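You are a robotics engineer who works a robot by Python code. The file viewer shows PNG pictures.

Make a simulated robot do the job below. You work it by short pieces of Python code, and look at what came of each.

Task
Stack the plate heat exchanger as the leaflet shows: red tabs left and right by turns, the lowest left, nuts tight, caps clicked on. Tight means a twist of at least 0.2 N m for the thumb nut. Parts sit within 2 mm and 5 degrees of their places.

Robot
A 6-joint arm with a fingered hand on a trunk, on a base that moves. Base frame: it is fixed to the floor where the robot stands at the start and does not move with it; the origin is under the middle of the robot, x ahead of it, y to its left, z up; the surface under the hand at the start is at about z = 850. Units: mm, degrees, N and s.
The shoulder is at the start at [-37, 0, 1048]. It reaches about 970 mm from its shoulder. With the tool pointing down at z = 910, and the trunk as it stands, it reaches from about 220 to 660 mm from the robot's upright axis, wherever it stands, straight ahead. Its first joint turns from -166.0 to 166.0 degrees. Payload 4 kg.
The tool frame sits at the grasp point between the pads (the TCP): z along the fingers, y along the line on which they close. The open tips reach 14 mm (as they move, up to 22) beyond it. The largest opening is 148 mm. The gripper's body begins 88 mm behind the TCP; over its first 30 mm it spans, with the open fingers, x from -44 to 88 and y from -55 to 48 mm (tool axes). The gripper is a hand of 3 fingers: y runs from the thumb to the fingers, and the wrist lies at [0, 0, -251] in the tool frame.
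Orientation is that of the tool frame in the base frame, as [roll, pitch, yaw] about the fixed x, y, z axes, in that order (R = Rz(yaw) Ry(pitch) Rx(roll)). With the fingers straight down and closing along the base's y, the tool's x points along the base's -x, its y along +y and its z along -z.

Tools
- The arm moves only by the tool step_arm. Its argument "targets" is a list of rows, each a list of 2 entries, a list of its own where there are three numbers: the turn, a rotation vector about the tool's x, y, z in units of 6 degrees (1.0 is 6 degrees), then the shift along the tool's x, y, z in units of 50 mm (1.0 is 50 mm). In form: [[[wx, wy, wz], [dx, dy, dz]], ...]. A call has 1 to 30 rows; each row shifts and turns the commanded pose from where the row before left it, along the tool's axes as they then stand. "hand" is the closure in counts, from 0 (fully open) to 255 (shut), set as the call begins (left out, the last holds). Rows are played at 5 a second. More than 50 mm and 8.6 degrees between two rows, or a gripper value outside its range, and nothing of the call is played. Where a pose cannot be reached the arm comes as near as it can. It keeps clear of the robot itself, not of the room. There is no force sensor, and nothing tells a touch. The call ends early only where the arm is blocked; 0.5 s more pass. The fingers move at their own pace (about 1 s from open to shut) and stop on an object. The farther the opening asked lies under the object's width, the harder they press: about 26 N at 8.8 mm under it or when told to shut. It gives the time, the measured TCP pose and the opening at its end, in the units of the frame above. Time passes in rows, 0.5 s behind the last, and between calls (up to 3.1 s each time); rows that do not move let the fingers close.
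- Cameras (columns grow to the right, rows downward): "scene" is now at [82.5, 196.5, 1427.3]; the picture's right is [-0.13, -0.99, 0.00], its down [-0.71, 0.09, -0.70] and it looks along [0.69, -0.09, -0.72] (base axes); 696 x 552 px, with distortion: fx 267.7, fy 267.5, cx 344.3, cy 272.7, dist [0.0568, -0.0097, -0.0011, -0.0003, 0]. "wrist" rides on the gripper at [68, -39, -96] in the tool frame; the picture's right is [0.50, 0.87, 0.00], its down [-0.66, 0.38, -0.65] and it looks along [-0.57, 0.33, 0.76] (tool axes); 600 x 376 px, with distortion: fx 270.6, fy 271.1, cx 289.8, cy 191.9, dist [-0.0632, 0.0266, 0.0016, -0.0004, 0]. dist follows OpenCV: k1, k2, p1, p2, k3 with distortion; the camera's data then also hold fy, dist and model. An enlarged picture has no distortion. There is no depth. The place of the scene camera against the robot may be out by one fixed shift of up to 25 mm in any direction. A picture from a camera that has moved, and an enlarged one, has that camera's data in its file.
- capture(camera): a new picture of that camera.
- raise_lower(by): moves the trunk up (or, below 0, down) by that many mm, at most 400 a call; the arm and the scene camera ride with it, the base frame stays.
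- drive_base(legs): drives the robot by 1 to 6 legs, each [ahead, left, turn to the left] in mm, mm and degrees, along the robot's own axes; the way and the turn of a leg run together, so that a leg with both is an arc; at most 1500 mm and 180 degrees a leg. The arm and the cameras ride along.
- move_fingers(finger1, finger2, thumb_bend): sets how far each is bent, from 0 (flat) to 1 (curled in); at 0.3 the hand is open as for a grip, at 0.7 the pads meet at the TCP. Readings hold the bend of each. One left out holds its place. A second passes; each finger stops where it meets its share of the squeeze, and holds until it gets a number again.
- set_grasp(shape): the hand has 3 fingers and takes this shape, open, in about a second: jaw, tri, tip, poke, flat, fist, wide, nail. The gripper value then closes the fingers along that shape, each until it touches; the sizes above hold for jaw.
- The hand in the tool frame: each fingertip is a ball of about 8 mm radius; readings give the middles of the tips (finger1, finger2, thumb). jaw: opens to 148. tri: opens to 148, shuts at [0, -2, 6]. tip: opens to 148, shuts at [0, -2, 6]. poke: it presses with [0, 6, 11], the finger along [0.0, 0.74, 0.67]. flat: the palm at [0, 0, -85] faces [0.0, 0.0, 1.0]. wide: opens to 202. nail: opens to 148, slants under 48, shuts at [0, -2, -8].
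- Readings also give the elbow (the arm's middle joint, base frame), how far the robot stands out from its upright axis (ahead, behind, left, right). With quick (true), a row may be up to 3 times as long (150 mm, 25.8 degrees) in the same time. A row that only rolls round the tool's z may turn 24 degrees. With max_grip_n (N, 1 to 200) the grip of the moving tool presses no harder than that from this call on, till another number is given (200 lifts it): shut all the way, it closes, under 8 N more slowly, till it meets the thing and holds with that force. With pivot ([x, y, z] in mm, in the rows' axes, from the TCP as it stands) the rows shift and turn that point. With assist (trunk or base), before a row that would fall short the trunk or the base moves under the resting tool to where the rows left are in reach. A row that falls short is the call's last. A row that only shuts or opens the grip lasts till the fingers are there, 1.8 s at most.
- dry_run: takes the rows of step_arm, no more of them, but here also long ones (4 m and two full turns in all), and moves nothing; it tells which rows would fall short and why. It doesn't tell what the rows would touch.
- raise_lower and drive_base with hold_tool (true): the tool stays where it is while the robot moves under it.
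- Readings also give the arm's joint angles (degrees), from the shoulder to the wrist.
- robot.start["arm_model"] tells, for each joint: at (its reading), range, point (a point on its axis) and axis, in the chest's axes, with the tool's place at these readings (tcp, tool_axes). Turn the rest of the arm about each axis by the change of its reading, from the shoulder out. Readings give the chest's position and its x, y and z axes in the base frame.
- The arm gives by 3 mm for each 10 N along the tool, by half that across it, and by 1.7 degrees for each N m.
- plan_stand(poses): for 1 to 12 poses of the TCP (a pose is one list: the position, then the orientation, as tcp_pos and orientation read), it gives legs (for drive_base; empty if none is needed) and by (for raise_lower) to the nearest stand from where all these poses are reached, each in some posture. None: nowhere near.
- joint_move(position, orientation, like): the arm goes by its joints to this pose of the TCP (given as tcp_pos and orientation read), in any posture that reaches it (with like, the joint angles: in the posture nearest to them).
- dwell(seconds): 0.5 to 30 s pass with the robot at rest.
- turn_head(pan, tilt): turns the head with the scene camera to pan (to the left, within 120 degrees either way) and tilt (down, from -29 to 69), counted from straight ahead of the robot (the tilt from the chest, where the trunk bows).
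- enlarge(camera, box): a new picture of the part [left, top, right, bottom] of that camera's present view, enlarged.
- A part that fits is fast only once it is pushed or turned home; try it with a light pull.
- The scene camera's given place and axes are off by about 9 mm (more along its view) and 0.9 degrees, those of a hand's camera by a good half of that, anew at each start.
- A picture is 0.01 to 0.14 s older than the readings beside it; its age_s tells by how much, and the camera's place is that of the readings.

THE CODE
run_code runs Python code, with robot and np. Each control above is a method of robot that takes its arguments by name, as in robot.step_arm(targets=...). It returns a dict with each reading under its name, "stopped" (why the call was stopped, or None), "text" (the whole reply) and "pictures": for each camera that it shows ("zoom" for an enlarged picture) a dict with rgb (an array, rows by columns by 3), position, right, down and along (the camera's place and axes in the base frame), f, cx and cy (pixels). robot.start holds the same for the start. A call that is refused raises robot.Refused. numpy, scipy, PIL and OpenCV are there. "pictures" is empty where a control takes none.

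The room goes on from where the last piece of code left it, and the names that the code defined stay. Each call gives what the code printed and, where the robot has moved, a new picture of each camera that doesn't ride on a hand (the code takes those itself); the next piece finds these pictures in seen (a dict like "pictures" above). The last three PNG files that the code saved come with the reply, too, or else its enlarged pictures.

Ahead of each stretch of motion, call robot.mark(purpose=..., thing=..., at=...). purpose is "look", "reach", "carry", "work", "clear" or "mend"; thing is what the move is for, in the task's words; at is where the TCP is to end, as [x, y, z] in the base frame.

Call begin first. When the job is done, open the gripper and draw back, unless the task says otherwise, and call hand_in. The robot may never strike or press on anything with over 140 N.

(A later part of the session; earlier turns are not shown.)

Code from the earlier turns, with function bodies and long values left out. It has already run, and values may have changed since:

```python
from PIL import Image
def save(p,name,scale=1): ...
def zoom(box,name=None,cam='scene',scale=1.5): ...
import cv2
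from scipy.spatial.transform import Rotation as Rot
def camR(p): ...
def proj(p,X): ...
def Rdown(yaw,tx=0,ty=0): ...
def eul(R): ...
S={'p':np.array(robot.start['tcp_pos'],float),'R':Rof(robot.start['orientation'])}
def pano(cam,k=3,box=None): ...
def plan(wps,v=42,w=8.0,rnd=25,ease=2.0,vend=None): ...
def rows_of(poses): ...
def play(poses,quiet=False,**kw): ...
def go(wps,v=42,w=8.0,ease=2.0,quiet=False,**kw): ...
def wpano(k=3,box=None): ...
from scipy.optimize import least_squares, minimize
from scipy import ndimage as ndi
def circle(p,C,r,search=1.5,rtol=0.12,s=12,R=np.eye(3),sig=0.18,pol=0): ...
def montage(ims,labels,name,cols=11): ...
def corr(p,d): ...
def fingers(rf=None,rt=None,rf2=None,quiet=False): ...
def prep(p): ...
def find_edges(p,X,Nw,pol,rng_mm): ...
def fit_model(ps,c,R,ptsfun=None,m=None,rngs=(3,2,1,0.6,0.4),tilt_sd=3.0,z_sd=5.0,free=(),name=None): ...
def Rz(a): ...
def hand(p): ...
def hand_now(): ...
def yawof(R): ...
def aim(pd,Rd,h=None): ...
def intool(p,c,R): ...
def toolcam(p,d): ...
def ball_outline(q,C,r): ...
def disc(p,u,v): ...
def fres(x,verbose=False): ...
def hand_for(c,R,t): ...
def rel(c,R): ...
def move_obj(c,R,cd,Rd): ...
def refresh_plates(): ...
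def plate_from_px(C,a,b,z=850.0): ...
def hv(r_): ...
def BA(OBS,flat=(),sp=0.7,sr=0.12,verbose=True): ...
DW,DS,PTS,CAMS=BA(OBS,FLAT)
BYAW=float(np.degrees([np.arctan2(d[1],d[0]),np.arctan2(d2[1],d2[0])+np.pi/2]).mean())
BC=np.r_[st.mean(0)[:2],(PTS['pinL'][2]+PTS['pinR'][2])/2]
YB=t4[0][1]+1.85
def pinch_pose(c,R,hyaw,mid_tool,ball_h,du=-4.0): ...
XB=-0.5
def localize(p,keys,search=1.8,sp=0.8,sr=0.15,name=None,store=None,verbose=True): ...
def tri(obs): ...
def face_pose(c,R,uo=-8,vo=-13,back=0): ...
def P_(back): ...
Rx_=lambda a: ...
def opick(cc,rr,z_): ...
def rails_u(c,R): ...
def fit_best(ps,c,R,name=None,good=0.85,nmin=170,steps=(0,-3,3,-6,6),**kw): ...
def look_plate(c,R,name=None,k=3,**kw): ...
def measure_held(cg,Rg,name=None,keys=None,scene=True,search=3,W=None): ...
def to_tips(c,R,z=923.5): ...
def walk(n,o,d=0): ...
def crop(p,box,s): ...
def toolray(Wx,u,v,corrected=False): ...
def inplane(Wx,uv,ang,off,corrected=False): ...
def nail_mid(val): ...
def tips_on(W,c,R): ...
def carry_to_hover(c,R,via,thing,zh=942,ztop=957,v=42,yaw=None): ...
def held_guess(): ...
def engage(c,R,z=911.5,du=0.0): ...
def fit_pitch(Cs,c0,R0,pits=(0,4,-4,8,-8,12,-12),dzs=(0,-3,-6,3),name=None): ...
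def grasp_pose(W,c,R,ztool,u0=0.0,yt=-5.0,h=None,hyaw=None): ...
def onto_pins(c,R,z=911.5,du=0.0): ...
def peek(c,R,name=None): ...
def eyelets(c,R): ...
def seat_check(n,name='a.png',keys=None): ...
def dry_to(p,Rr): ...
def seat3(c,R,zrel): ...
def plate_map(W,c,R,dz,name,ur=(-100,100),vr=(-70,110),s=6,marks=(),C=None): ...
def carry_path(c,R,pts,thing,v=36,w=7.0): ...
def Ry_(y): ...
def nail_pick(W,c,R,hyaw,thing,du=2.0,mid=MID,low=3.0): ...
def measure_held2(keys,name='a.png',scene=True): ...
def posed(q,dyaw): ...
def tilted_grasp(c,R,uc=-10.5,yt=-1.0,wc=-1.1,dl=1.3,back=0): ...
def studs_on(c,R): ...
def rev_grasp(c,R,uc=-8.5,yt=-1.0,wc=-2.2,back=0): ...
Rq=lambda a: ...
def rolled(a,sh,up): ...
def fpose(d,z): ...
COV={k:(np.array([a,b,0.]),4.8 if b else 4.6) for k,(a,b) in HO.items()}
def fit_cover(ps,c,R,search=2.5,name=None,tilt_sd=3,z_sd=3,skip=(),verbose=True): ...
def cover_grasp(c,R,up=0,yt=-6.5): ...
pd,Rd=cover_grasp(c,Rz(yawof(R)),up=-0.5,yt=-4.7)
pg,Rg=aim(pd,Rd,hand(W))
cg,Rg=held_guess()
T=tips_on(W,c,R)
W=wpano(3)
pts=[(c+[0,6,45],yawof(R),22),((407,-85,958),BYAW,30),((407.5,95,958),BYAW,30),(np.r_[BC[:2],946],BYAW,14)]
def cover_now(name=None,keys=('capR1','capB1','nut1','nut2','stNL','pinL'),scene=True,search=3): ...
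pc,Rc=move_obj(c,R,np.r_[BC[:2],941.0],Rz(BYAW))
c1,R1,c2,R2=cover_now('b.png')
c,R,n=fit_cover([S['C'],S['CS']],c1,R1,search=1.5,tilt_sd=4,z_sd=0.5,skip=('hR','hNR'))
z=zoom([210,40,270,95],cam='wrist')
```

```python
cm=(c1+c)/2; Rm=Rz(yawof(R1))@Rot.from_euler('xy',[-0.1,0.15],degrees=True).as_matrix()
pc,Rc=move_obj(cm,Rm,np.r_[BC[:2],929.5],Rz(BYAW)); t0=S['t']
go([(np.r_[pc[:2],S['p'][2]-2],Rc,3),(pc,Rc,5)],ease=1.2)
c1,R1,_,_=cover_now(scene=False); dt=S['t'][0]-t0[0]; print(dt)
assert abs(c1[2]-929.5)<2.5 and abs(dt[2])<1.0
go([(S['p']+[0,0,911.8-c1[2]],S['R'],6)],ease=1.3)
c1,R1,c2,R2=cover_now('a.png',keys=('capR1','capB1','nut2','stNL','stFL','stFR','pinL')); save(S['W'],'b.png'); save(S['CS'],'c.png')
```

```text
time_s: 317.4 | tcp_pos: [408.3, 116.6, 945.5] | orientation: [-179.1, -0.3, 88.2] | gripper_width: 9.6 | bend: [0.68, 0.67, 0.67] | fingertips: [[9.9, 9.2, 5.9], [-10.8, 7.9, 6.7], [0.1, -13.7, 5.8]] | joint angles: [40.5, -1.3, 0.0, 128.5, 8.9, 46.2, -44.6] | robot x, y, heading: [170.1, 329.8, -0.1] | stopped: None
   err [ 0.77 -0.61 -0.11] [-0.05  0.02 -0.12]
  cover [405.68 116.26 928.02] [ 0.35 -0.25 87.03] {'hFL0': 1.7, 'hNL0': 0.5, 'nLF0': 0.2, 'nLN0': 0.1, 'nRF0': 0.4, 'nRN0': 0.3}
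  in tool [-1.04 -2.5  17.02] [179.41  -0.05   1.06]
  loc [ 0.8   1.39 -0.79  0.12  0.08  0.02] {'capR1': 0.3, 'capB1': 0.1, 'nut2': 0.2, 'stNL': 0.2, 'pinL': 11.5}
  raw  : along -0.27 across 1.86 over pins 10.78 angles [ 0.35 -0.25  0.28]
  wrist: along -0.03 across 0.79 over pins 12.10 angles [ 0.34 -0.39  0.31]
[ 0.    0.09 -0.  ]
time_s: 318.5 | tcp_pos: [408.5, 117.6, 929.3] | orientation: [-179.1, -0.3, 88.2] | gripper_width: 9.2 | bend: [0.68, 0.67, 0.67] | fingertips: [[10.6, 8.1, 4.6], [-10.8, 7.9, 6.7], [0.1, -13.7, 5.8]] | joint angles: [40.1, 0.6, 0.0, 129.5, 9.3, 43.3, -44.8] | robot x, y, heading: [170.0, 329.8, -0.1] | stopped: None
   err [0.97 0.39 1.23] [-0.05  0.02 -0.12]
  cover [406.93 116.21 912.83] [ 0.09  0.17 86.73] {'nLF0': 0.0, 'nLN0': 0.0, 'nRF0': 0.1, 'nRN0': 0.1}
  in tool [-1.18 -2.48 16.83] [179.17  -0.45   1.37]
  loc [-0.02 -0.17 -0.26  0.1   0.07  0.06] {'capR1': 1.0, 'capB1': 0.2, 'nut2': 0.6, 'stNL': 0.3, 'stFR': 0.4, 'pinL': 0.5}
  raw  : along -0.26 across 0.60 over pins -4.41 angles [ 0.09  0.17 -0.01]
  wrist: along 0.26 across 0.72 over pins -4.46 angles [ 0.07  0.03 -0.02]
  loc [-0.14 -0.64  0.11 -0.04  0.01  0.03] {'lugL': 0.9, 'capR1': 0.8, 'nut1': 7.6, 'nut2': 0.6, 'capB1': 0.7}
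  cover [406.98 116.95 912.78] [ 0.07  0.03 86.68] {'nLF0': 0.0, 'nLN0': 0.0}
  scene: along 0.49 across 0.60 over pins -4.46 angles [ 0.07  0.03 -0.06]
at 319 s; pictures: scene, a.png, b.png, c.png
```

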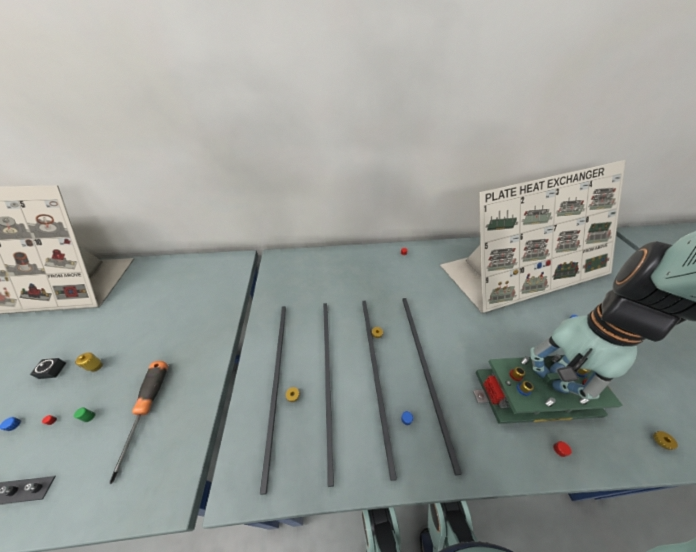

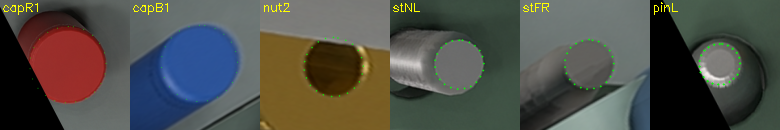

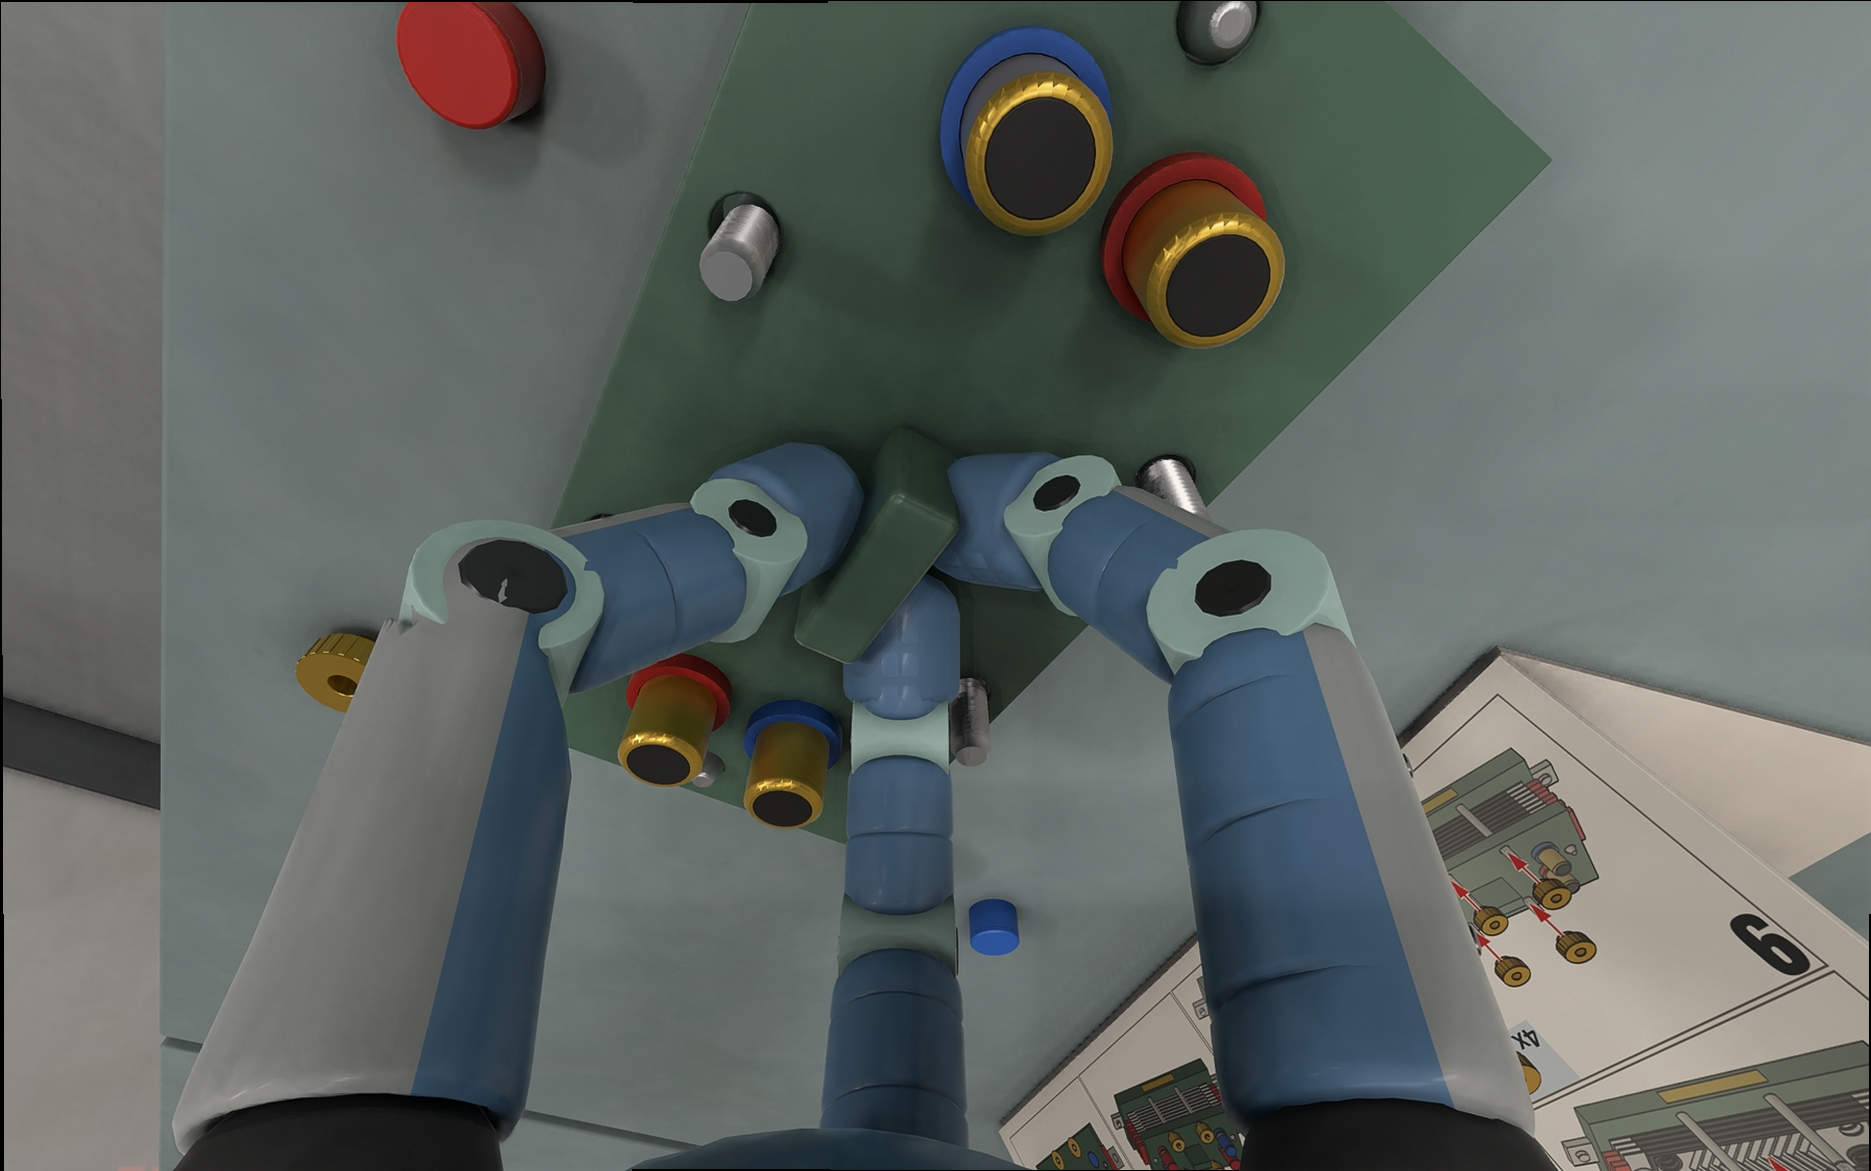

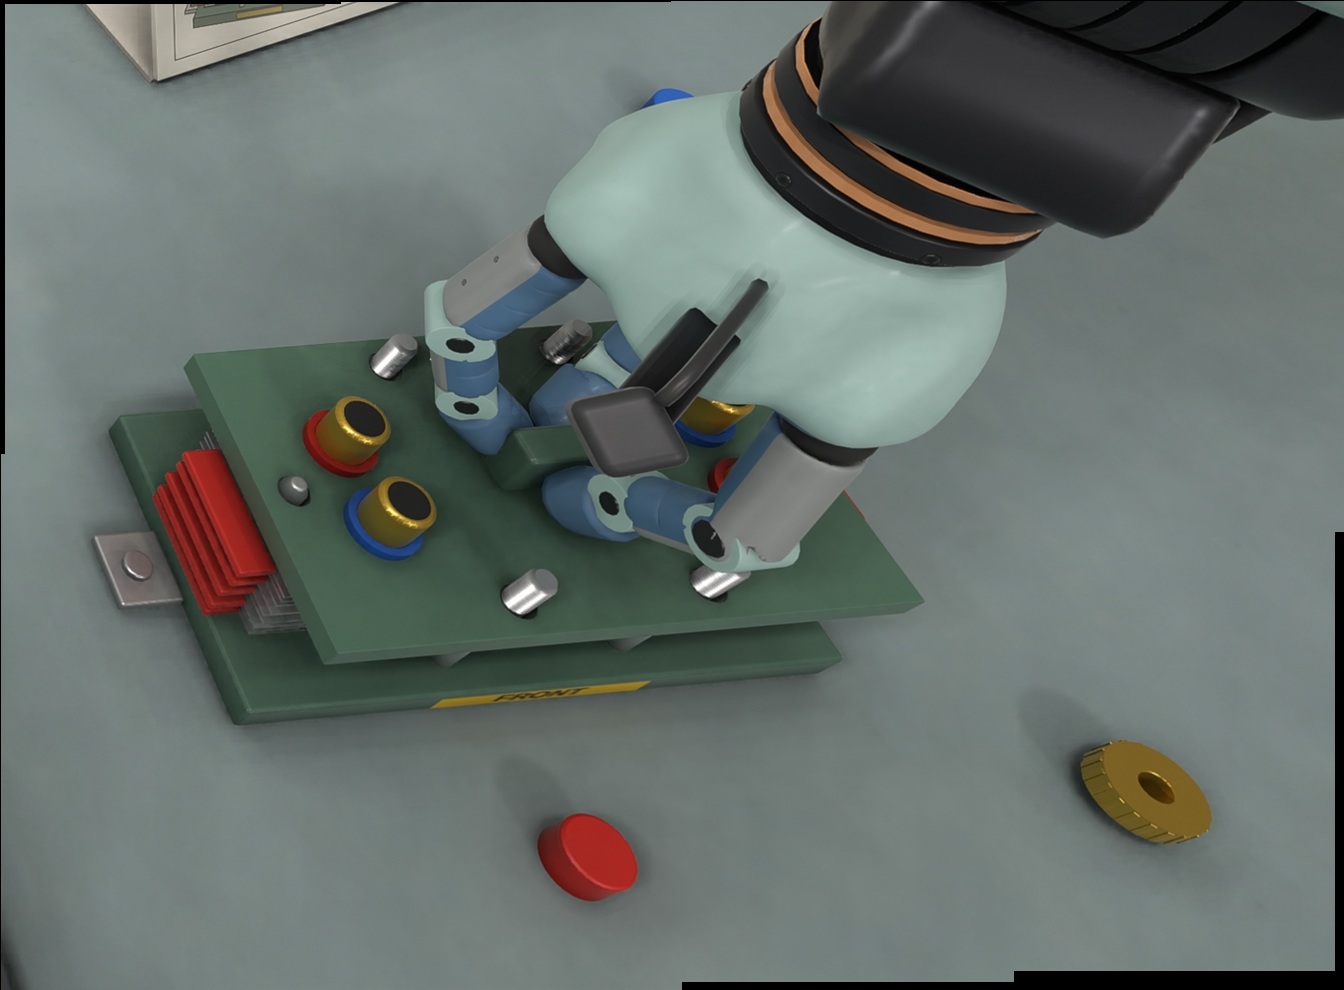

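```python
W=S['W']; C=S['C']; CS=S['CS']; C0=corr(W,DW); hp,hR=hand(W)
def w2t(X): return hR.T@(C0['position']+camR(C0)@camR(C).T@(X-C['position'])-hp)
for nm,w_,s_ in[('th distal',(752,517),(608,503)),('th mid',(512,577),(707,537)),('f1 distal',(1056,492),(466,408)),('f1 mid',(1232,588),(460,345))]:
    X,e=tri([(C,np.array(w_,float)),(CS,np.array(s_,float))]); T=w2t(X); d=np.array([0,-1.]) if nm[0]=='t' else np.array([.866,.5]); print(nm,T.round(1),'radial %.1f side %.1f'%(T[:2]@d,T[:2]@[-d[1],d[0]]),np.round(e,1))
print(S['tips'])
# side profile of the thumb: picture mapped on its own plane
s=8; rs=np.arange(-10,90,1/s); zs=np.arange(-80,25,1/s); Rr_,Zz=np.meshgrid(rs,zs)
X=hp+np.stack([0*Rr_+XB,-Rr_,Zz],-1)@hR.T; uv=proj(C0,X).astype(np.float32); im=cv2.remap(C0['rgb'],uv[...,0],uv[...,1],cv2.INTER_CUBIC)
for r_ in range(-10,90,10):
    for z_ in range(-80,25,10): cv2.drawMarker(im,(int((r_+10)*s),int((z_+80)*s)),(255,255,0),cv2.MARKER_CROSS,5,1)
    cv2.putText(im,str(r_),(int((r_+10)*s),12),0,0.4,(255,255,0),1)
for z_ in range(-80,25,10): cv2.putText(im,str(z_),(0,int((z_+80)*s)),0,0.4,(255,255,0),1)
Image.fromarray(im).save('a.png')
z=zoom([85,190,135,240],cam='wrist'); save(z,'b.png',1.5)
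z=zoom([630,400,696,470],cam='scene'); save(z,'c.png',1.5)
```

```text
th distal [  8.1 -24.8 -13.2] radial 24.8 side 8.1 [1.3 0.7]
th mid [  9.9 -45.7 -40.5] radial 45.7 side 9.9 [0.9 0.3]
f1 distal [27.9 10.1 -7.3] radial 29.2 side -5.2 [0.3 0.1]
f1 mid [ 41.4  16.7 -37.9] radial 44.2 side -6.3 [0.2 0.1]
[[ 10.6   8.1   4.6]
 [-10.8   7.9   6.7]
 [  0.1 -13.7   5.8]]
at 319 s; pictures: a.png, b.png, c.png
```

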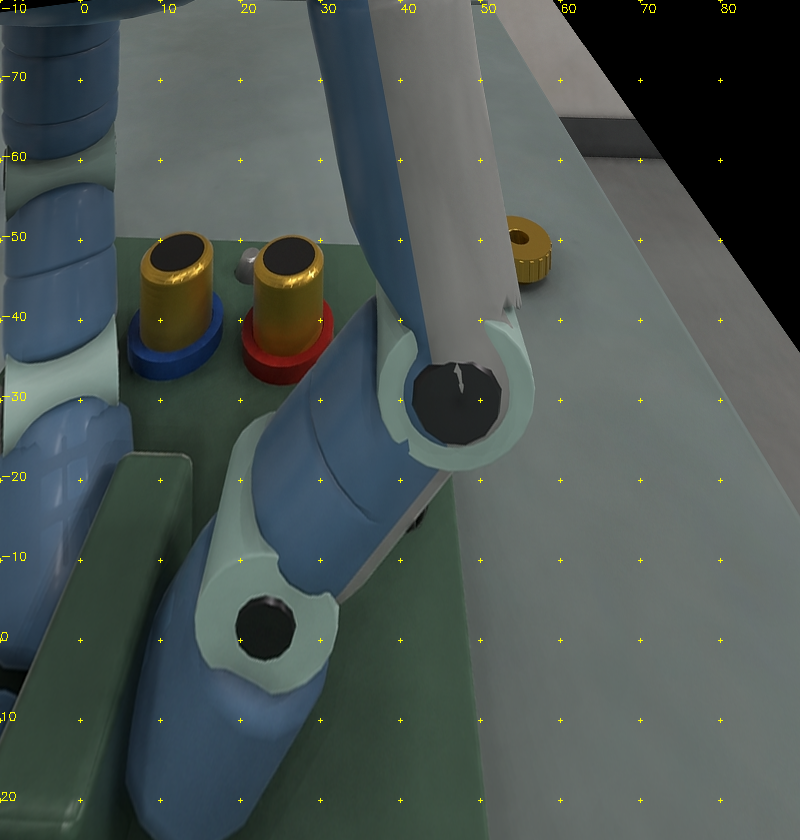

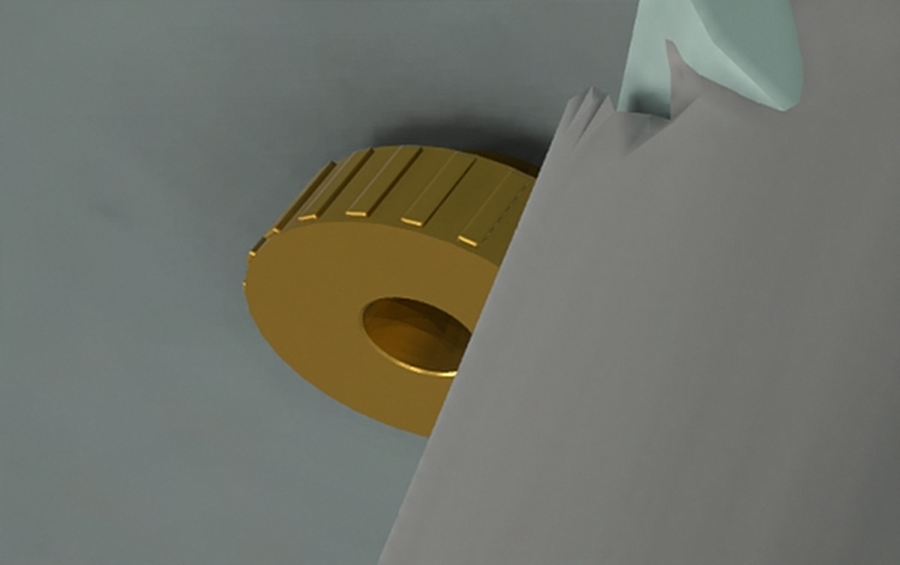

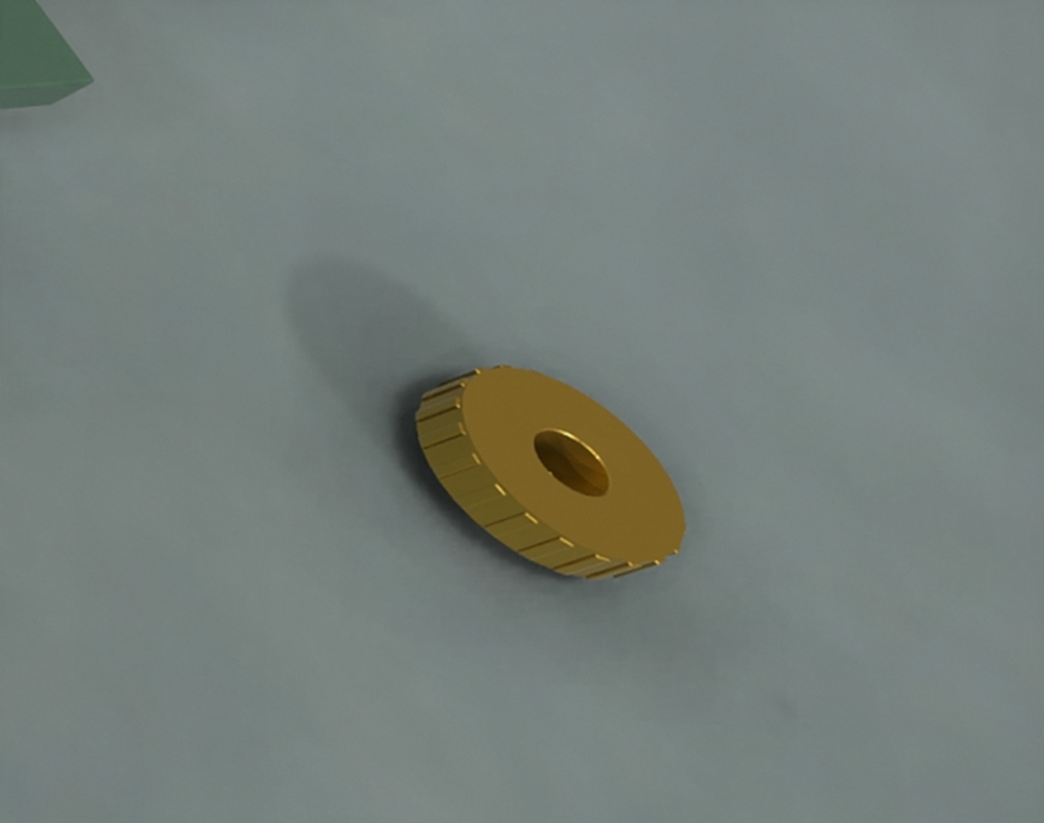

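```python
robot.mark(purpose='clear',thing='cover',at=[408,117,965])
play([(S['p'],S['R'])],hand=hv(29.5),quiet=True)
n1=PTS['nut1']; Rh=Rdown(203); ph=n1+[0,0,32]
robot.mark(purpose='reach',thing='first thumb nut',at=[503,-59,867])
wps=[(S['p']+[0,0,34],S['R'],20),(np.array([460,30,968.]),Rdown(140)),(ph+[-4,8,30],Rdown(196)),(ph,Rh,18)]
ps=plan(wps,w=8.3); dd=robot.dry_run(targets=rows_of(ps))['text']; assert 'every row' in dd,dd; print(len(ps))
play(ps)
W=wpano(3); C0=corr(W,DW); save(W,'b.png')
uv,X,rr,vis,sc=circle(C0,n1,4.35,search=4,rtol=0.1); print(X,rr,sc); ims=[vis]
uv,X2,rr,vis,sc=circle(C0,X,13.2,search=0.6,rtol=0.06); print(X2,rr,sc); ims.append(vis); montage(ims,['h','o'],'a.png'); print(hand(W)[0])
```

```text
19
time_s: 325.2 | tcp_pos: [504.1, -58.5, 896.3] | orientation: [179.9, 0.1, -156.9] | gripper_width: 43.9 | bend: [0.58, 0.58, 0.58] | fingertips: [[24.5, 14.6, 5.7], [-26.3, 15.2, 5.2], [0.0, -30.9, 5.6]] | joint angles: [47.9, 27.7, 0.0, 94.3, 9.8, 51.5, -166.9] | robot x, y, heading: [170.1, 329.8, -0.1] | stopped: None
   err [0.78 0.29 1.05] [-0.1 -0.1 -0.1]
[502.58 -58.29 863.25] 4.41899046952981 0.891322443295899
[502.68 -58.31 863.25] 12.849454902495438 0.6898868726491807
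[504.83 -59.44 894.39]
at 325 s; pictures: scene, b.png, a.png
```

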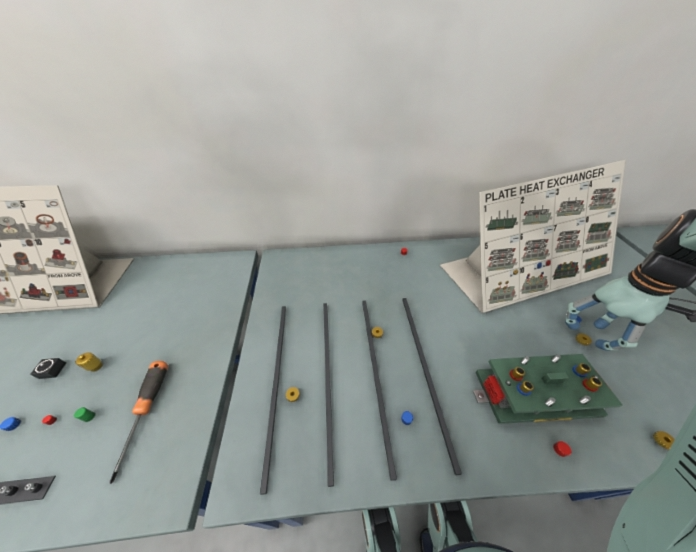

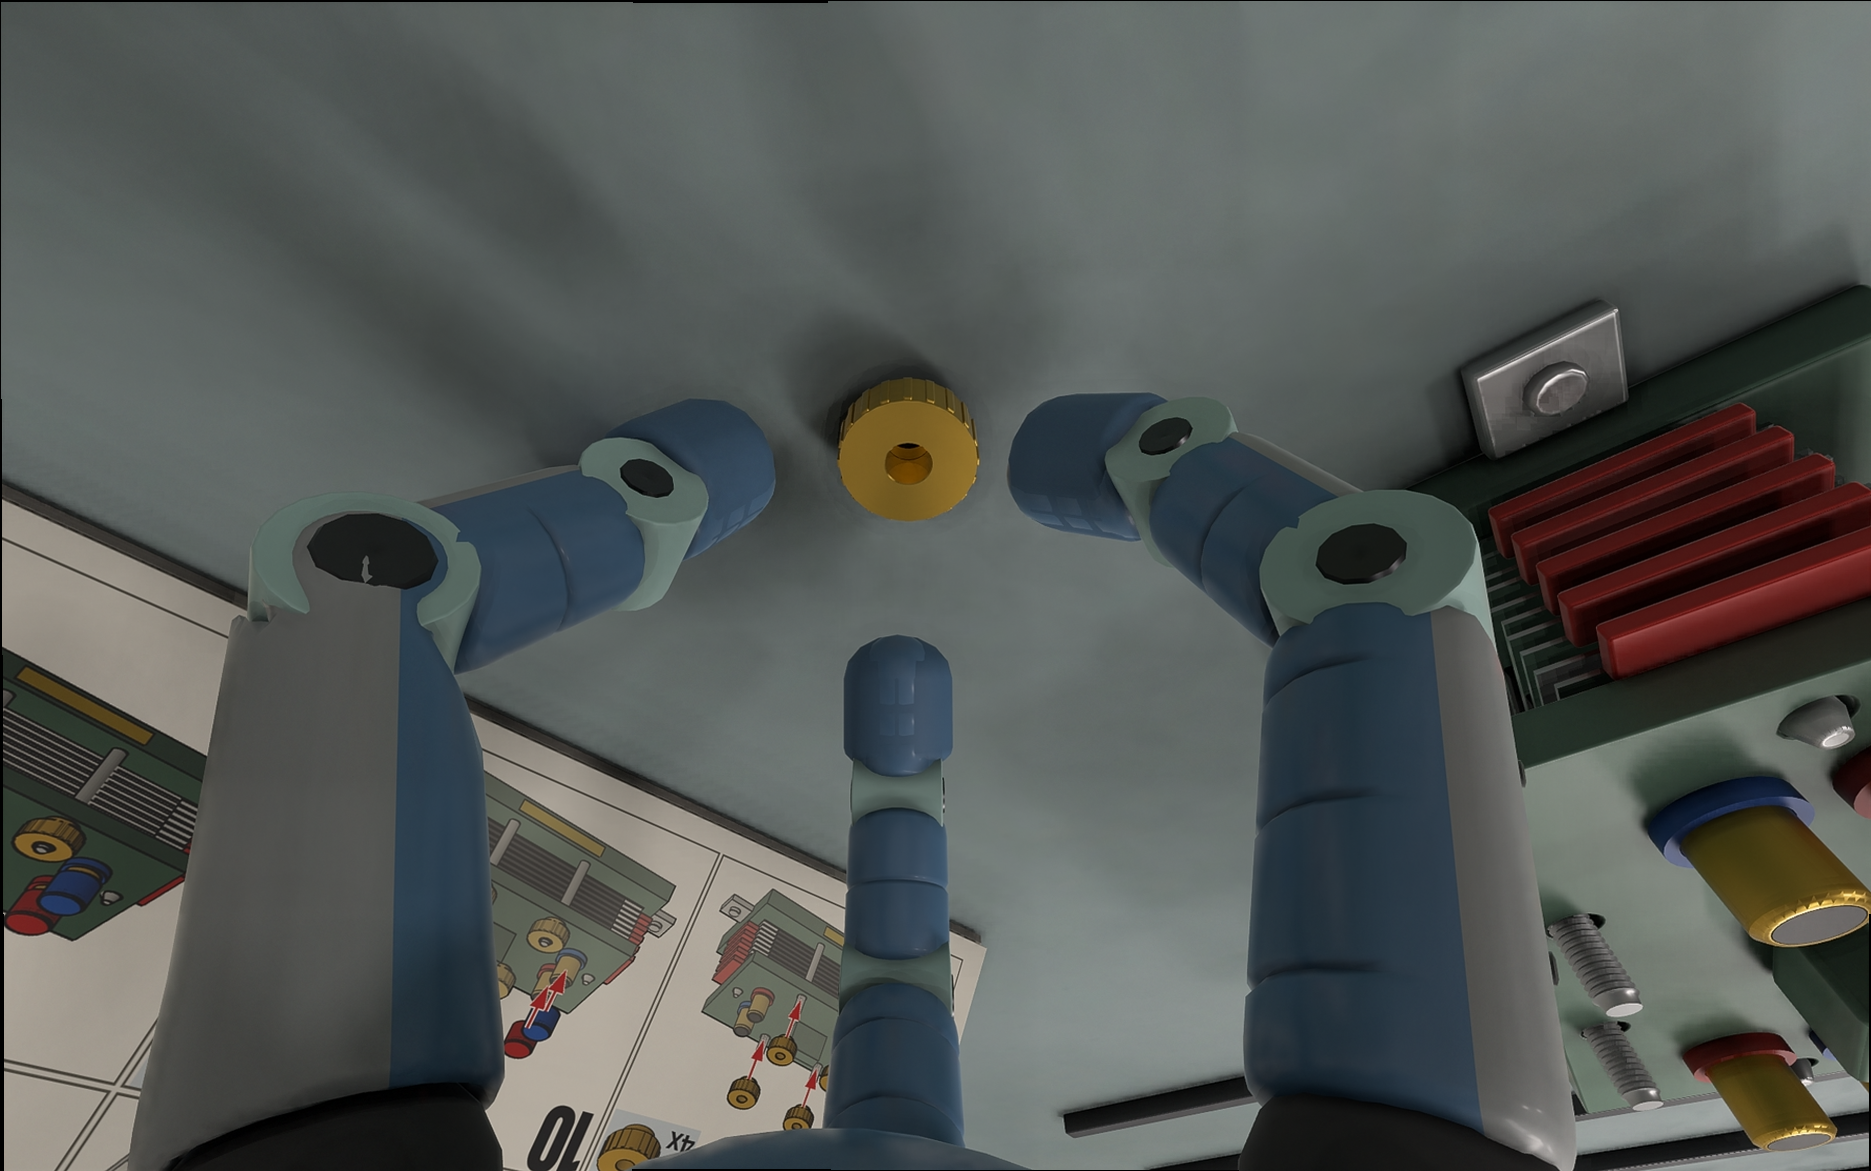

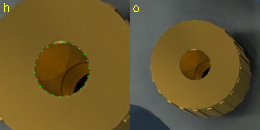

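```python
CCOV=np.r_[(BC+Rz(BYAW)@[0.26,0.70,0])[:2],912.8]; RCOV=Rz(BYAW-0.03)
for k in('LF','LN','RF','RN'): PTS['nz'+k]=CCOV+RCOV@COV['n'+k][0]
def disc_pts(m,camloc):
    th=np.linspace(0,2*np.pi,72,endpoint=False); cs=np.c_[np.cos(th),np.sin(th),0*th]
    P=[m['ro']*cs];N=[cs]
    if m.get('ri'): P.append(m['ri']*cs[::2]); N.append(cs[::2])
    P=np.vstack(P); return P,np.vstack(N),np.zeros(len(P))
C=localize(C0,['lugR','pinR','stFR','stFL','nzRF','nzLF','nut1'],search=3.5,sp=1.5,sr=0.2,name='a.png')
c,R,i=fit_model([C],n1,np.eye(3),ptsfun=disc_pts,m=dict(ro=12.9,ri=4.4),rngs=(1,0.6,0.4,0.3),z_sd=0.001,tilt_sd=0.01,free=('ro','ri')); print(c,i)
NUT=i['m']
c,R,i=fit_model([C0],X,np.eye(3),ptsfun=disc_pts,m=NUT,rngs=(1,0.6,0.4,0.3),z_sd=5,tilt_sd=3,name='b.png'); print(c,eul(R),i); print(C['position']-C0['position'])
im=Image.open('b.png').crop((780,340,1040,560)).resize((1040,880),Image.LANCZOS); im.save('b.png')
```

```text
  loc [-0.94  0.46 -1.3   0.    0.03 -0.07] {'lugR': 4.7, 'pinR': 1.2, 'stFR': 0.7, 'stFL': 0.6, 'nzRF': 0.6, 'nzLF': 0.7, 'nut1': 0.8}
[503.2  -58.57 863.25] {'n': 8, 'inl': 7, 'med': 0.37, 'm': {'ro': np.float64(413.4675321029481), 'ri': np.float64(6.417175687879647)}}
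[504.45 -59.28 863.82] [-0.09 -0.23 -6.62] {'n': 12, 'inl': 10, 'med': 0.53, 'm': {'ro': np.float64(413.4675321029481), 'ri': np.float64(6.417175687879647)}}
[ 0.43 -0.96  1.29]
at 325 s; pictures: a.png, b.png
```

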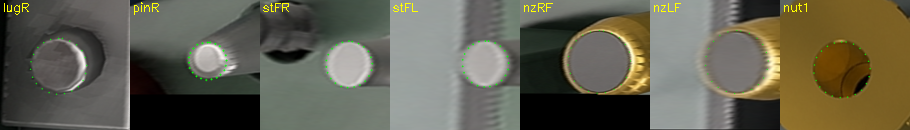

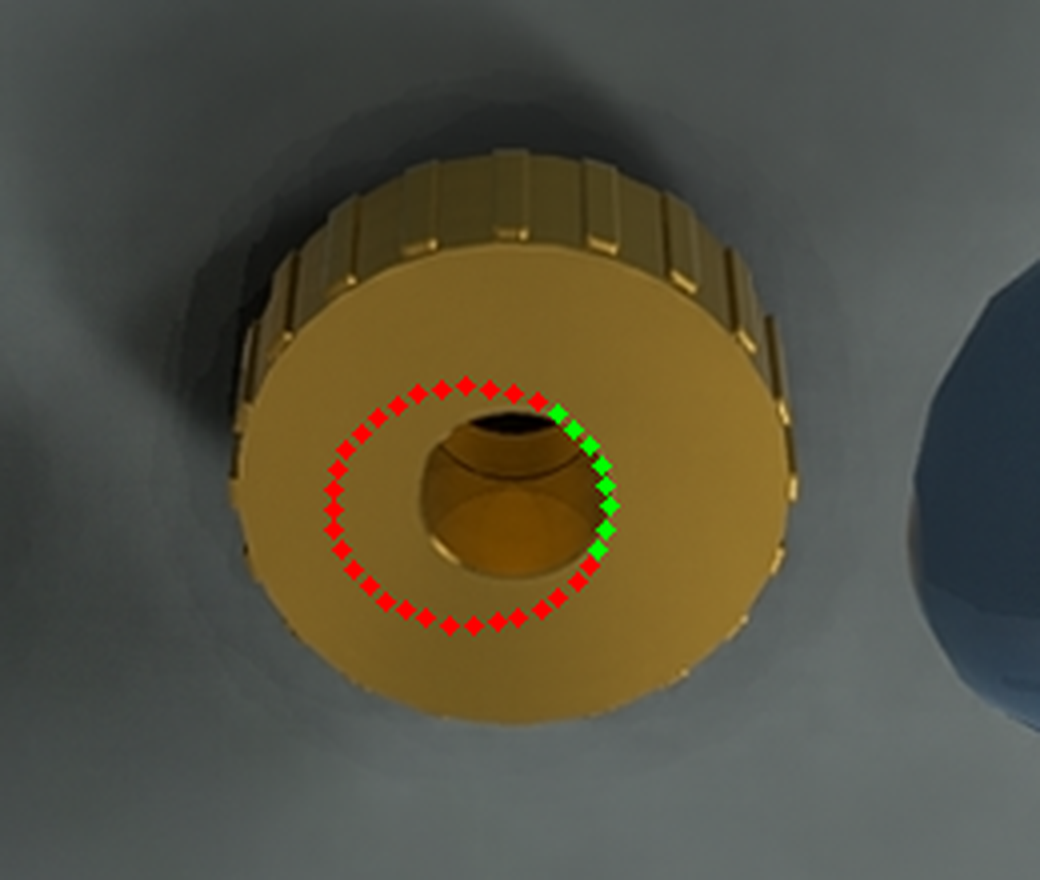

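```python
def ring_fit(ps,c,ro,ri=None,n=(0,0,1),rngs=(1.5,0.8,0.4,0.3),z_sd=5,xy_sd=50,tilt_sd=3,free=False,name=None,usemask=True,thr=0.35):
    c0=np.array(c,float); n0=np.array(n,float); x=np.r_[0,0,0,0,0,ro,ri or 0].astype(float)
    th=np.linspace(0,2*np.pi,96,endpoint=False)+0.02; cs=np.c_[np.cos(th),np.sin(th),0*th]
    Rn=Rot.align_vectors([n0],[[0,0,1.]])[0].as_matrix()
    def pts(x,dr=0.0):
        R=Rot.from_rotvec([x[3],x[4],0],degrees=True).as_matrix()@Rn
        P=(x[5]+dr)*cs
        if ri: P=np.vstack([P,(x[6]+dr)*cs[::2]])
        return c0+x[:3]+P@R.T,R
    for rg in rngs:
        D=[]
        for p in ps:
            prep(p)
            if 'f3' not in p: p['f3']=cv2.GaussianBlur(np.sqrt(p['rgb'].astype(np.float32)+8),(0,0),0.7)
            X,R=pts(x); uv=proj(p,X); dn=proj(p,pts(x,0.1)[0])-uv
            tg=np.vstack([np.roll(a,-1,0)-np.roll(a,1,0) for a in((uv[:96],uv[96:]) if ri else (uv,))]); n2=np.c_[tg[:,1],-tg[:,0]]; n2/=np.linalg.norm(n2,axis=1)[:,None]; n2*=np.sign((n2*dn).sum(1))[:,None]
            ppm=p['f']/((c0-p['position'])@np.array(p['along'])); r_=max(rg*ppm,2.0); t=np.linspace(-r_,r_,41)[None]
            sm=lambda tt:np.stack([ndi.map_coordinates(p['f3'][...,k],[uv[:,1:2]+tt*n2[:,1:2],uv[:,0:1]+tt*n2[:,0:1]],order=1,mode='nearest') for k in range(3)],-1)
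            d=np.linalg.norm(sm(t+0.7)-sm(t-0.7),axis=-1); i=(d*(1-0.4*np.linspace(-1,1,41)[None]**2)).argmax(1); ii=np.clip(i,1,39); ar=np.arange(len(X))
            a,b,e=d[ar,ii-1],d[ar,ii],d[ar,ii+1]; q=uv+(t[0,ii]+np.clip(0.5*(a-e)/np.minimum(a-2*b+e,-1e-6),-1,1)*r_/20)[:,None]*n2; h,w=p['g'].shape
            ok=(b>thr)&(i>0)&(i<40)&(q[:,0]>4)&(q[:,0]<w-5)&(q[:,1]>4)&(q[:,1]<h-5)
            if usemask: ok&=~p['mask'][np.clip(q[:,1].astype(int),0,h-1),np.clip(q[:,0].astype(int),0,w-1)]
            D.append((p,q,n2,ok))
        res=lambda x:np.concatenate([(((proj(p,pts(x)[0])-q)*n2).sum(1))[ok] for p,q,n2,ok in D])
        sc=max(0.5,rg*1.5); fs=1.0 if free else 1e-3
        def rob(x):
            r=res(x); return np.r_[np.sign(r)*sc*np.sqrt(np.log1p((r/sc)**2)),x[:2]/xy_sd,x[2]/z_sd,x[3:5]/tilt_sd,(x[5]-ro)/fs,(x[6]-(ri or 0))/fs]
        x=least_squares(rob,x).x
    X,R=pts(x); r=res(x); info=dict(n=len(r),inl=int((abs(r)<0.8).sum()),ro=round(x[5],2),ri=round(x[6],2))
    if name:
        p,q,n2,ok=D[0]; uv=proj(p,X); m=uv[:96].mean(0); hw=int(1.7*np.ptp(uv[:96,0])/2)+10; k=max(1,round(450/hw))
        im=cv2.warpAffine(p['rgb'],np.array([[k,0,-k*(m[0]-hw)],[0,k,-k*(m[1]-hw)]],float),(2*hw*k,2*hw*k),flags=cv2.INTER_CUBIC)
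        for a,o in zip(uv,ok): cv2.circle(im,tuple(int(v) for v in np.round(k*(a-m+hw))),2,(0,255,0) if o else (255,0,0),-1)
        Image.fromarray(im).save(name)
    return c0+x[:3],R[:,2],info
c,n,i=ring_fit([C],n1,12.9,4.4,z_sd=0.01,tilt_sd=0.01,free=True); print(c,n,i)
RO,RI=i['ro'],i['ri']
c,n,i=ring_fit([C0],X,RO,RI,name='a.png'); print(c,np.degrees(n[:2]),i)
```

```text
[503.51 -58.62 863.25] [-0.  0.  1.] {'n': 144, 'inl': 123, 'ro': np.float64(13.0), 'ri': np.float64(4.5)}
[503.1  -57.73 862.06] [-0.08  0.27] {'n': 143, 'inl': 123, 'ro': np.float64(13.0), 'ri': np.float64(4.5)}
at 325 s; pictures: a.png
```

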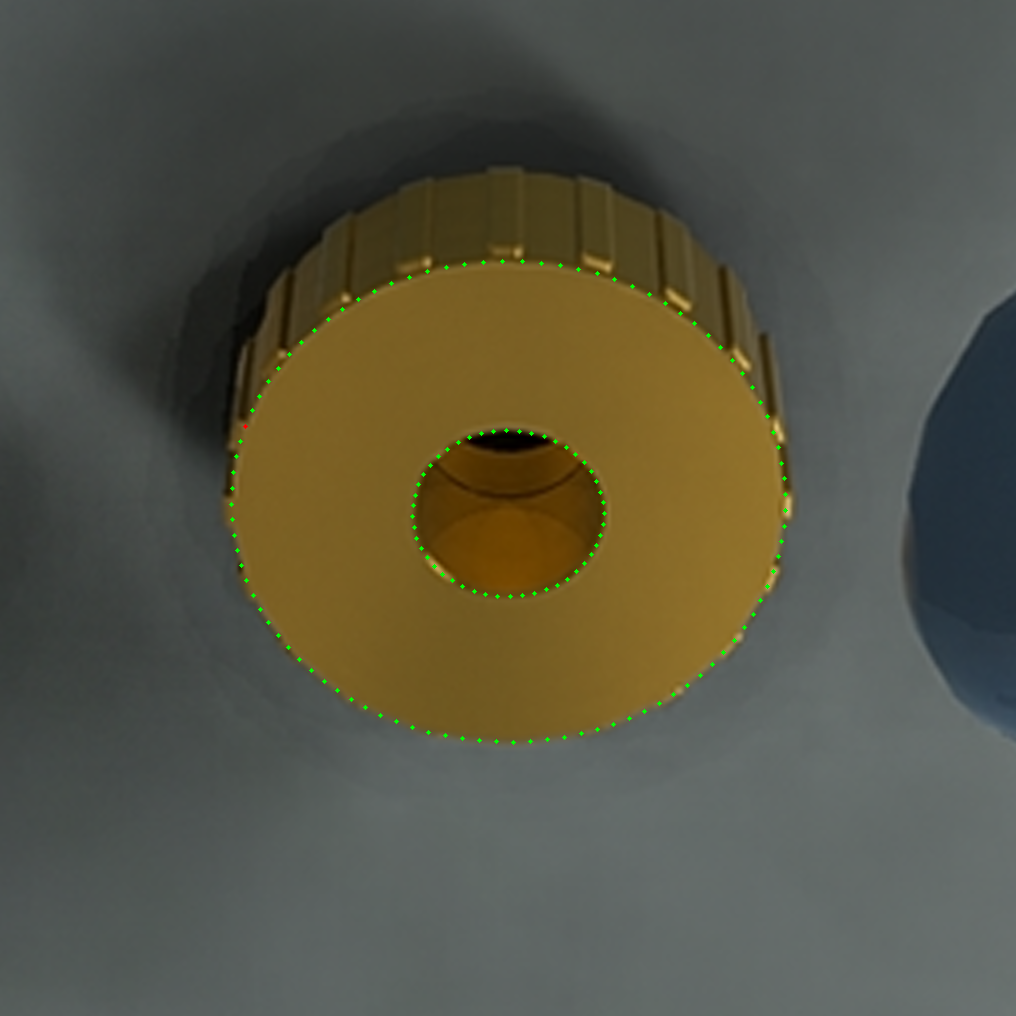

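```python
def look_ring(c,ro,ri,name=None,k=5,**kw):
    """zoomed wrist picture of a ring near the hand's axis; returns picture, centre, normal, and both in tool axes"""
    p0=robot.capture(camera='wrist')['pictures']['wrist']; uv=proj(corr(p0,DW),c); w,h=600/k,376/k
    Z=zoom([uv[0]-w/2,uv[1]-h/2,uv[0]+w/2,uv[1]+h/2],cam='wrist'); C0=corr(Z,DW)
    best=None
    for d in([0,0,0],[2.5,0,0],[-2.5,0,0],[0,2.5,0],[0,-2.5,0],[2.5,2.5,0],[-2.5,2.5,0],[2.5,-2.5,0],[-2.5,-2.5,0]):
        a=ring_fit([C0],c+d,ro,ri,**kw)
        if best is None or a[2]['inl']>best[2]['inl']: best=a
        if a[2]['inl']>0.7*a[2]['n'] and a[2]['n']>(100 if ri else 60): break
    c,n,i=ring_fit([C0],best[0],ro,ri,n=best[1],name=name,**{**kw,'rngs':(0.5,0.3)}); hp,hR=hand(Z); t=hR.T@(c-hp); tn=-hR.T@n
    print('  ring',c,'tilt',np.degrees(n[:2]),i['inl'],i['n'],'in tool',t,np.degrees(tn[:2]),'radii',np.linalg.norm(S['tips'][:,:2],axis=1),'z',S['tips'][:,2]); S['tn']=(t,tn)
    return Z,c,n,t
def held_ring():
    h=hand_now(); return h[0]+h[1]@S['tn'][0]
def ring_grasp(Z,c,ztool,yaw=None):
    Rd=Rdown(yawof(S['R']) if yaw is None else yaw); pg,_=aim(c-Rd@np.array([XB,YB,ztool]),Rd,hand(Z)); return pg,Rd
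pg,Rg=ring_grasp(W,c,2.8); print(pg-S['p'])
go([(pg+[0,0,14],Rg,14),(pg,Rg,7)],ease=1.3,max_grip_n=15)
Z,c,n,t=look_ring(c,RO,RI)
assert np.linalg.norm(t[:2]-[XB,YB])<2.2 and 1.2<t[2]<4.3
play([(S['p'],S['R'])],hand=255)
Z,c,n,t=look_ring(c,RO,RI)
robot.mark(purpose='carry',thing='first thumb nut',at=[444,84,945])
go([(S['p']+[0,0,14],S['R'],8)],ease=1.0)
Z,c,n,t=look_ring(held_ring(),RO,RI,'a.png')
```

```text
[ -2.07   1.22 -29.53]
time_s: 326.5 | tcp_pos: [501.9, -57.6, 867.0] | orientation: [179.9, 0.1, -156.9] | gripper_width: 43.9 | bend: [0.58, 0.58, 0.58] | fingertips: [[24.5, 14.6, 5.7], [-26.3, 15.2, 5.2], [0.0, -30.9, 5.6]] | joint angles: [47.6, 29.9, 0.0, 95.8, 10.3, 47.8, -167.3] | robot x, y, heading: [170.1, 329.8, -0.1] | stopped: None
   err [ 0.65 -0.03  1.28] [-0.1 -0.1 -0.1]
  ring [502.58 -57.39 862.13] tilt [-0.19  0.04] 119 143 in tool [-0.64  0.57  3.87] [-0.06 -0.09] radii [28.52 30.38 30.9 ] z [5.7 5.2 5.6]
time_s: 328.0 | tcp_pos: [501.9, -57.6, 867.0] | orientation: [-180.0, 0.0, -157.0] | gripper_width: 21.1 | bend: [0.65, 0.65, 0.64] | fingertips: [[15.0, 9.1, 5.3], [-14.1, 9.3, 5.9], [0.2, -18.1, 6.1]] | joint angles: [47.6, 29.9, 0.0, 95.8, 10.3, 47.7, -167.3] | robot x, y, heading: [170.1, 329.8, -0.1] | stopped: None
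   err [ 0.65 -0.03  1.28] [ 0. -0.  0.]
  ring [503.03 -57.75 862.35] tilt [ 0.49 -1.14] 69 104 in tool [-0.89  0.11  3.64] [0.1  1.28] radii [17.54 16.89 18.1 ] z [5.3 5.9 6.1]
time_s: 329.0 | tcp_pos: [501.7, -57.3, 881.1] | orientation: [-180.0, 0.0, -157.0] | gripper_width: 21.8 | bend: [0.65, 0.66, 0.64] | fingertips: [[15.0, 9.1, 5.3], [-14.4, 7.7, 5.2], [0.2, -17.8, 4.9]] | joint angles: [47.8, 28.6, 0.0, 95.4, 10.1, 49.4, -167.1] | robot x, y, heading: [170.1, 329.8, -0.1] | stopped: None
   err [0.45 0.27 1.38] [ 0. -0.  0.]
  ring [503.53 -57.81 878.41] tilt [ 0.45 -1.16] 78 99 in tool [-0.57 -0.39  2.84] [0.05 1.34] radii [17.54 16.33 17.8 ] z [5.3 5.2 4.9]
at 329 s; pictures: scene, a.png
```

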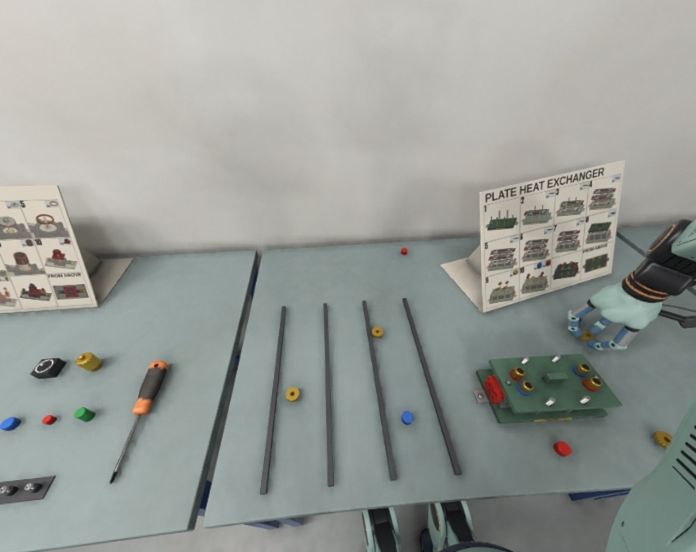

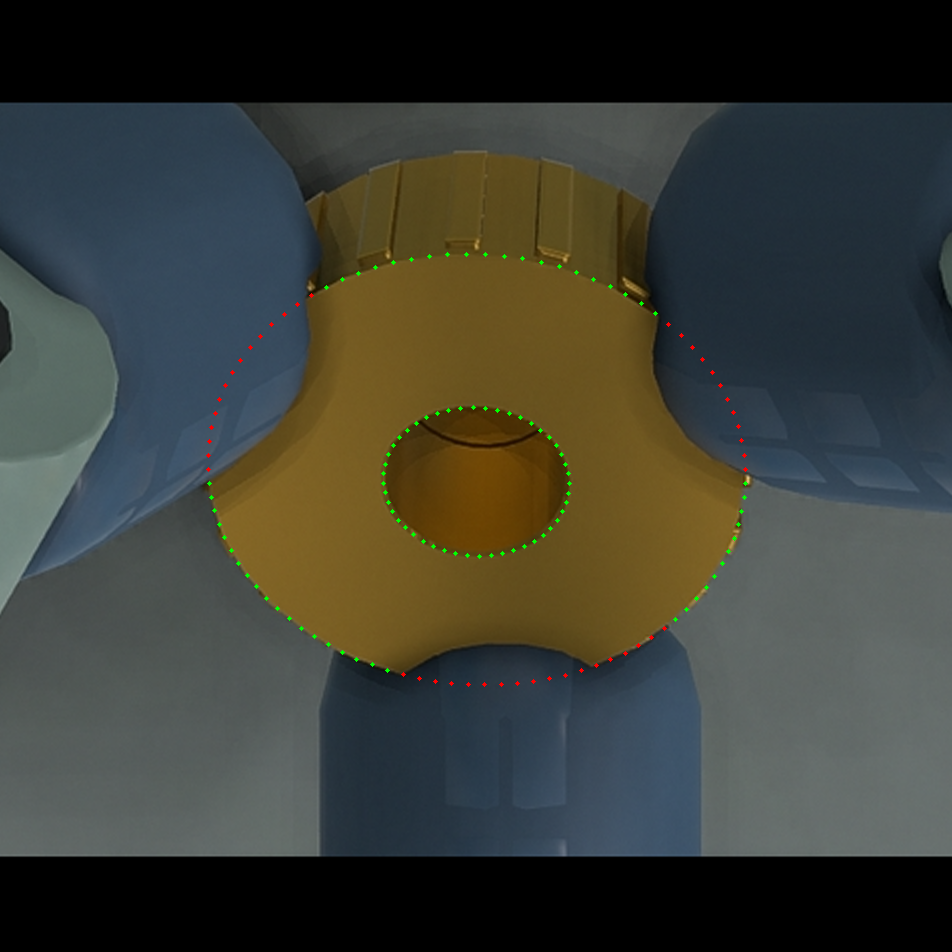

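```python
FIX=['stFL','stFR','stNL','stNR','pinL','pinR','nzLF','nzLN','nzRF','nzRN','capR1','capB1','capB2','nut2']
def ring_now(ro,ri,keys,name=None,search=3.0,guess=None,**kw):
    Z,c,n,t=look_ring(held_ring() if guess is None else guess,ro,ri,**kw); C0z=corr(Z,DW)
    W=wpano(3); C0=corr(W,DW); C=localize(C0,keys,search=search,sp=1.5,sr=0.2,name=name); S['W']=W; S['C']=C; S['Z']=Z
    D=camR(C)@camR(C0z).T; c1=C['position']+D@(c-C0z['position']); n1_=D@n
    S['Cz']=dict(Z,position=C['position'],right=C['right'],down=C['down'],along=C['along'])
    print('  true',c1,'tilt',np.degrees(n1_[:2])); return c1,n1_
def ring_to(c,n,cd,yaw=None,level=True):
    D=Rot.align_vectors([[0,0,1.]],[n])[0].as_matrix() if level else np.eye(3)
    if yaw is not None: D=Rz(yaw-yawof(S['R']))@D
    return np.asarray(cd,float)+D@(S['p']-c),D@S['R']
st=PTS['stFR']; pc,Rc=ring_to(c,n,st+[0,0,18.5],yaw=210,level=False)
wps=[(S['p']+[-4,8,50],S['R'],30),(pc+[22,-52,26],Rc,30),(pc+[0,0,14],Rc,25),(pc,Rc,10)]
ps=plan(wps); dd=robot.dry_run(targets=rows_of(ps))['text']; assert 'every row' in dd,dd; play(ps)
c,n=ring_now(RO,RI,[k for k in FIX if k!='stFR'],'a.png'); print(c-st); save(S['W'],'b.png')
```

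```text
time_s: 331.9 | tcp_pos: [442.3, 84.3, 948.8] | orientation: [-179.9, 0.0, -149.9] | gripper_width: 22.2 | bend: [0.66, 0.66, 0.63] | fingertips: [[14.8, 7.6, 5.1], [-14.4, 7.7, 5.2], [-0.4, -18.7, 4.5]] | joint angles: [41.1, 4.1, 0.0, 120.7, 9.1, 47.6, -167.1] | robot x, y, heading: [170.1, 329.8, -0.1] | stopped: None
   err [ 0.84 -0.   -0.53] [ 0.1 -0.  -0.1]
  ring [444.24  84.08 946.46] tilt [ 0.86 -0.78] 67 100 in tool [-1.06 -0.87  3.04] [0.53 1.29] radii [16.64 16.33 18.7 ] z [5.1 5.2 4.5]
  loc [-1.81 -0.82 -0.18  0.15 -0.2   0.37] {'stFL': 0.2, 'stNL': 0.5, 'stNR': 0.4, 'pinR': 0.8, 'nzLF': 0.7, 'nzRF': 0.3, 'nzRN': 0.5, 'capR1': 0.3, 'capB2': 6.0}
  true [445.62  82.06 945.87] tilt [ 1.01 -0.71]
[ 1.88 -2.27 16.35]
at 332 s; pictures: scene, a.png, b.png
```

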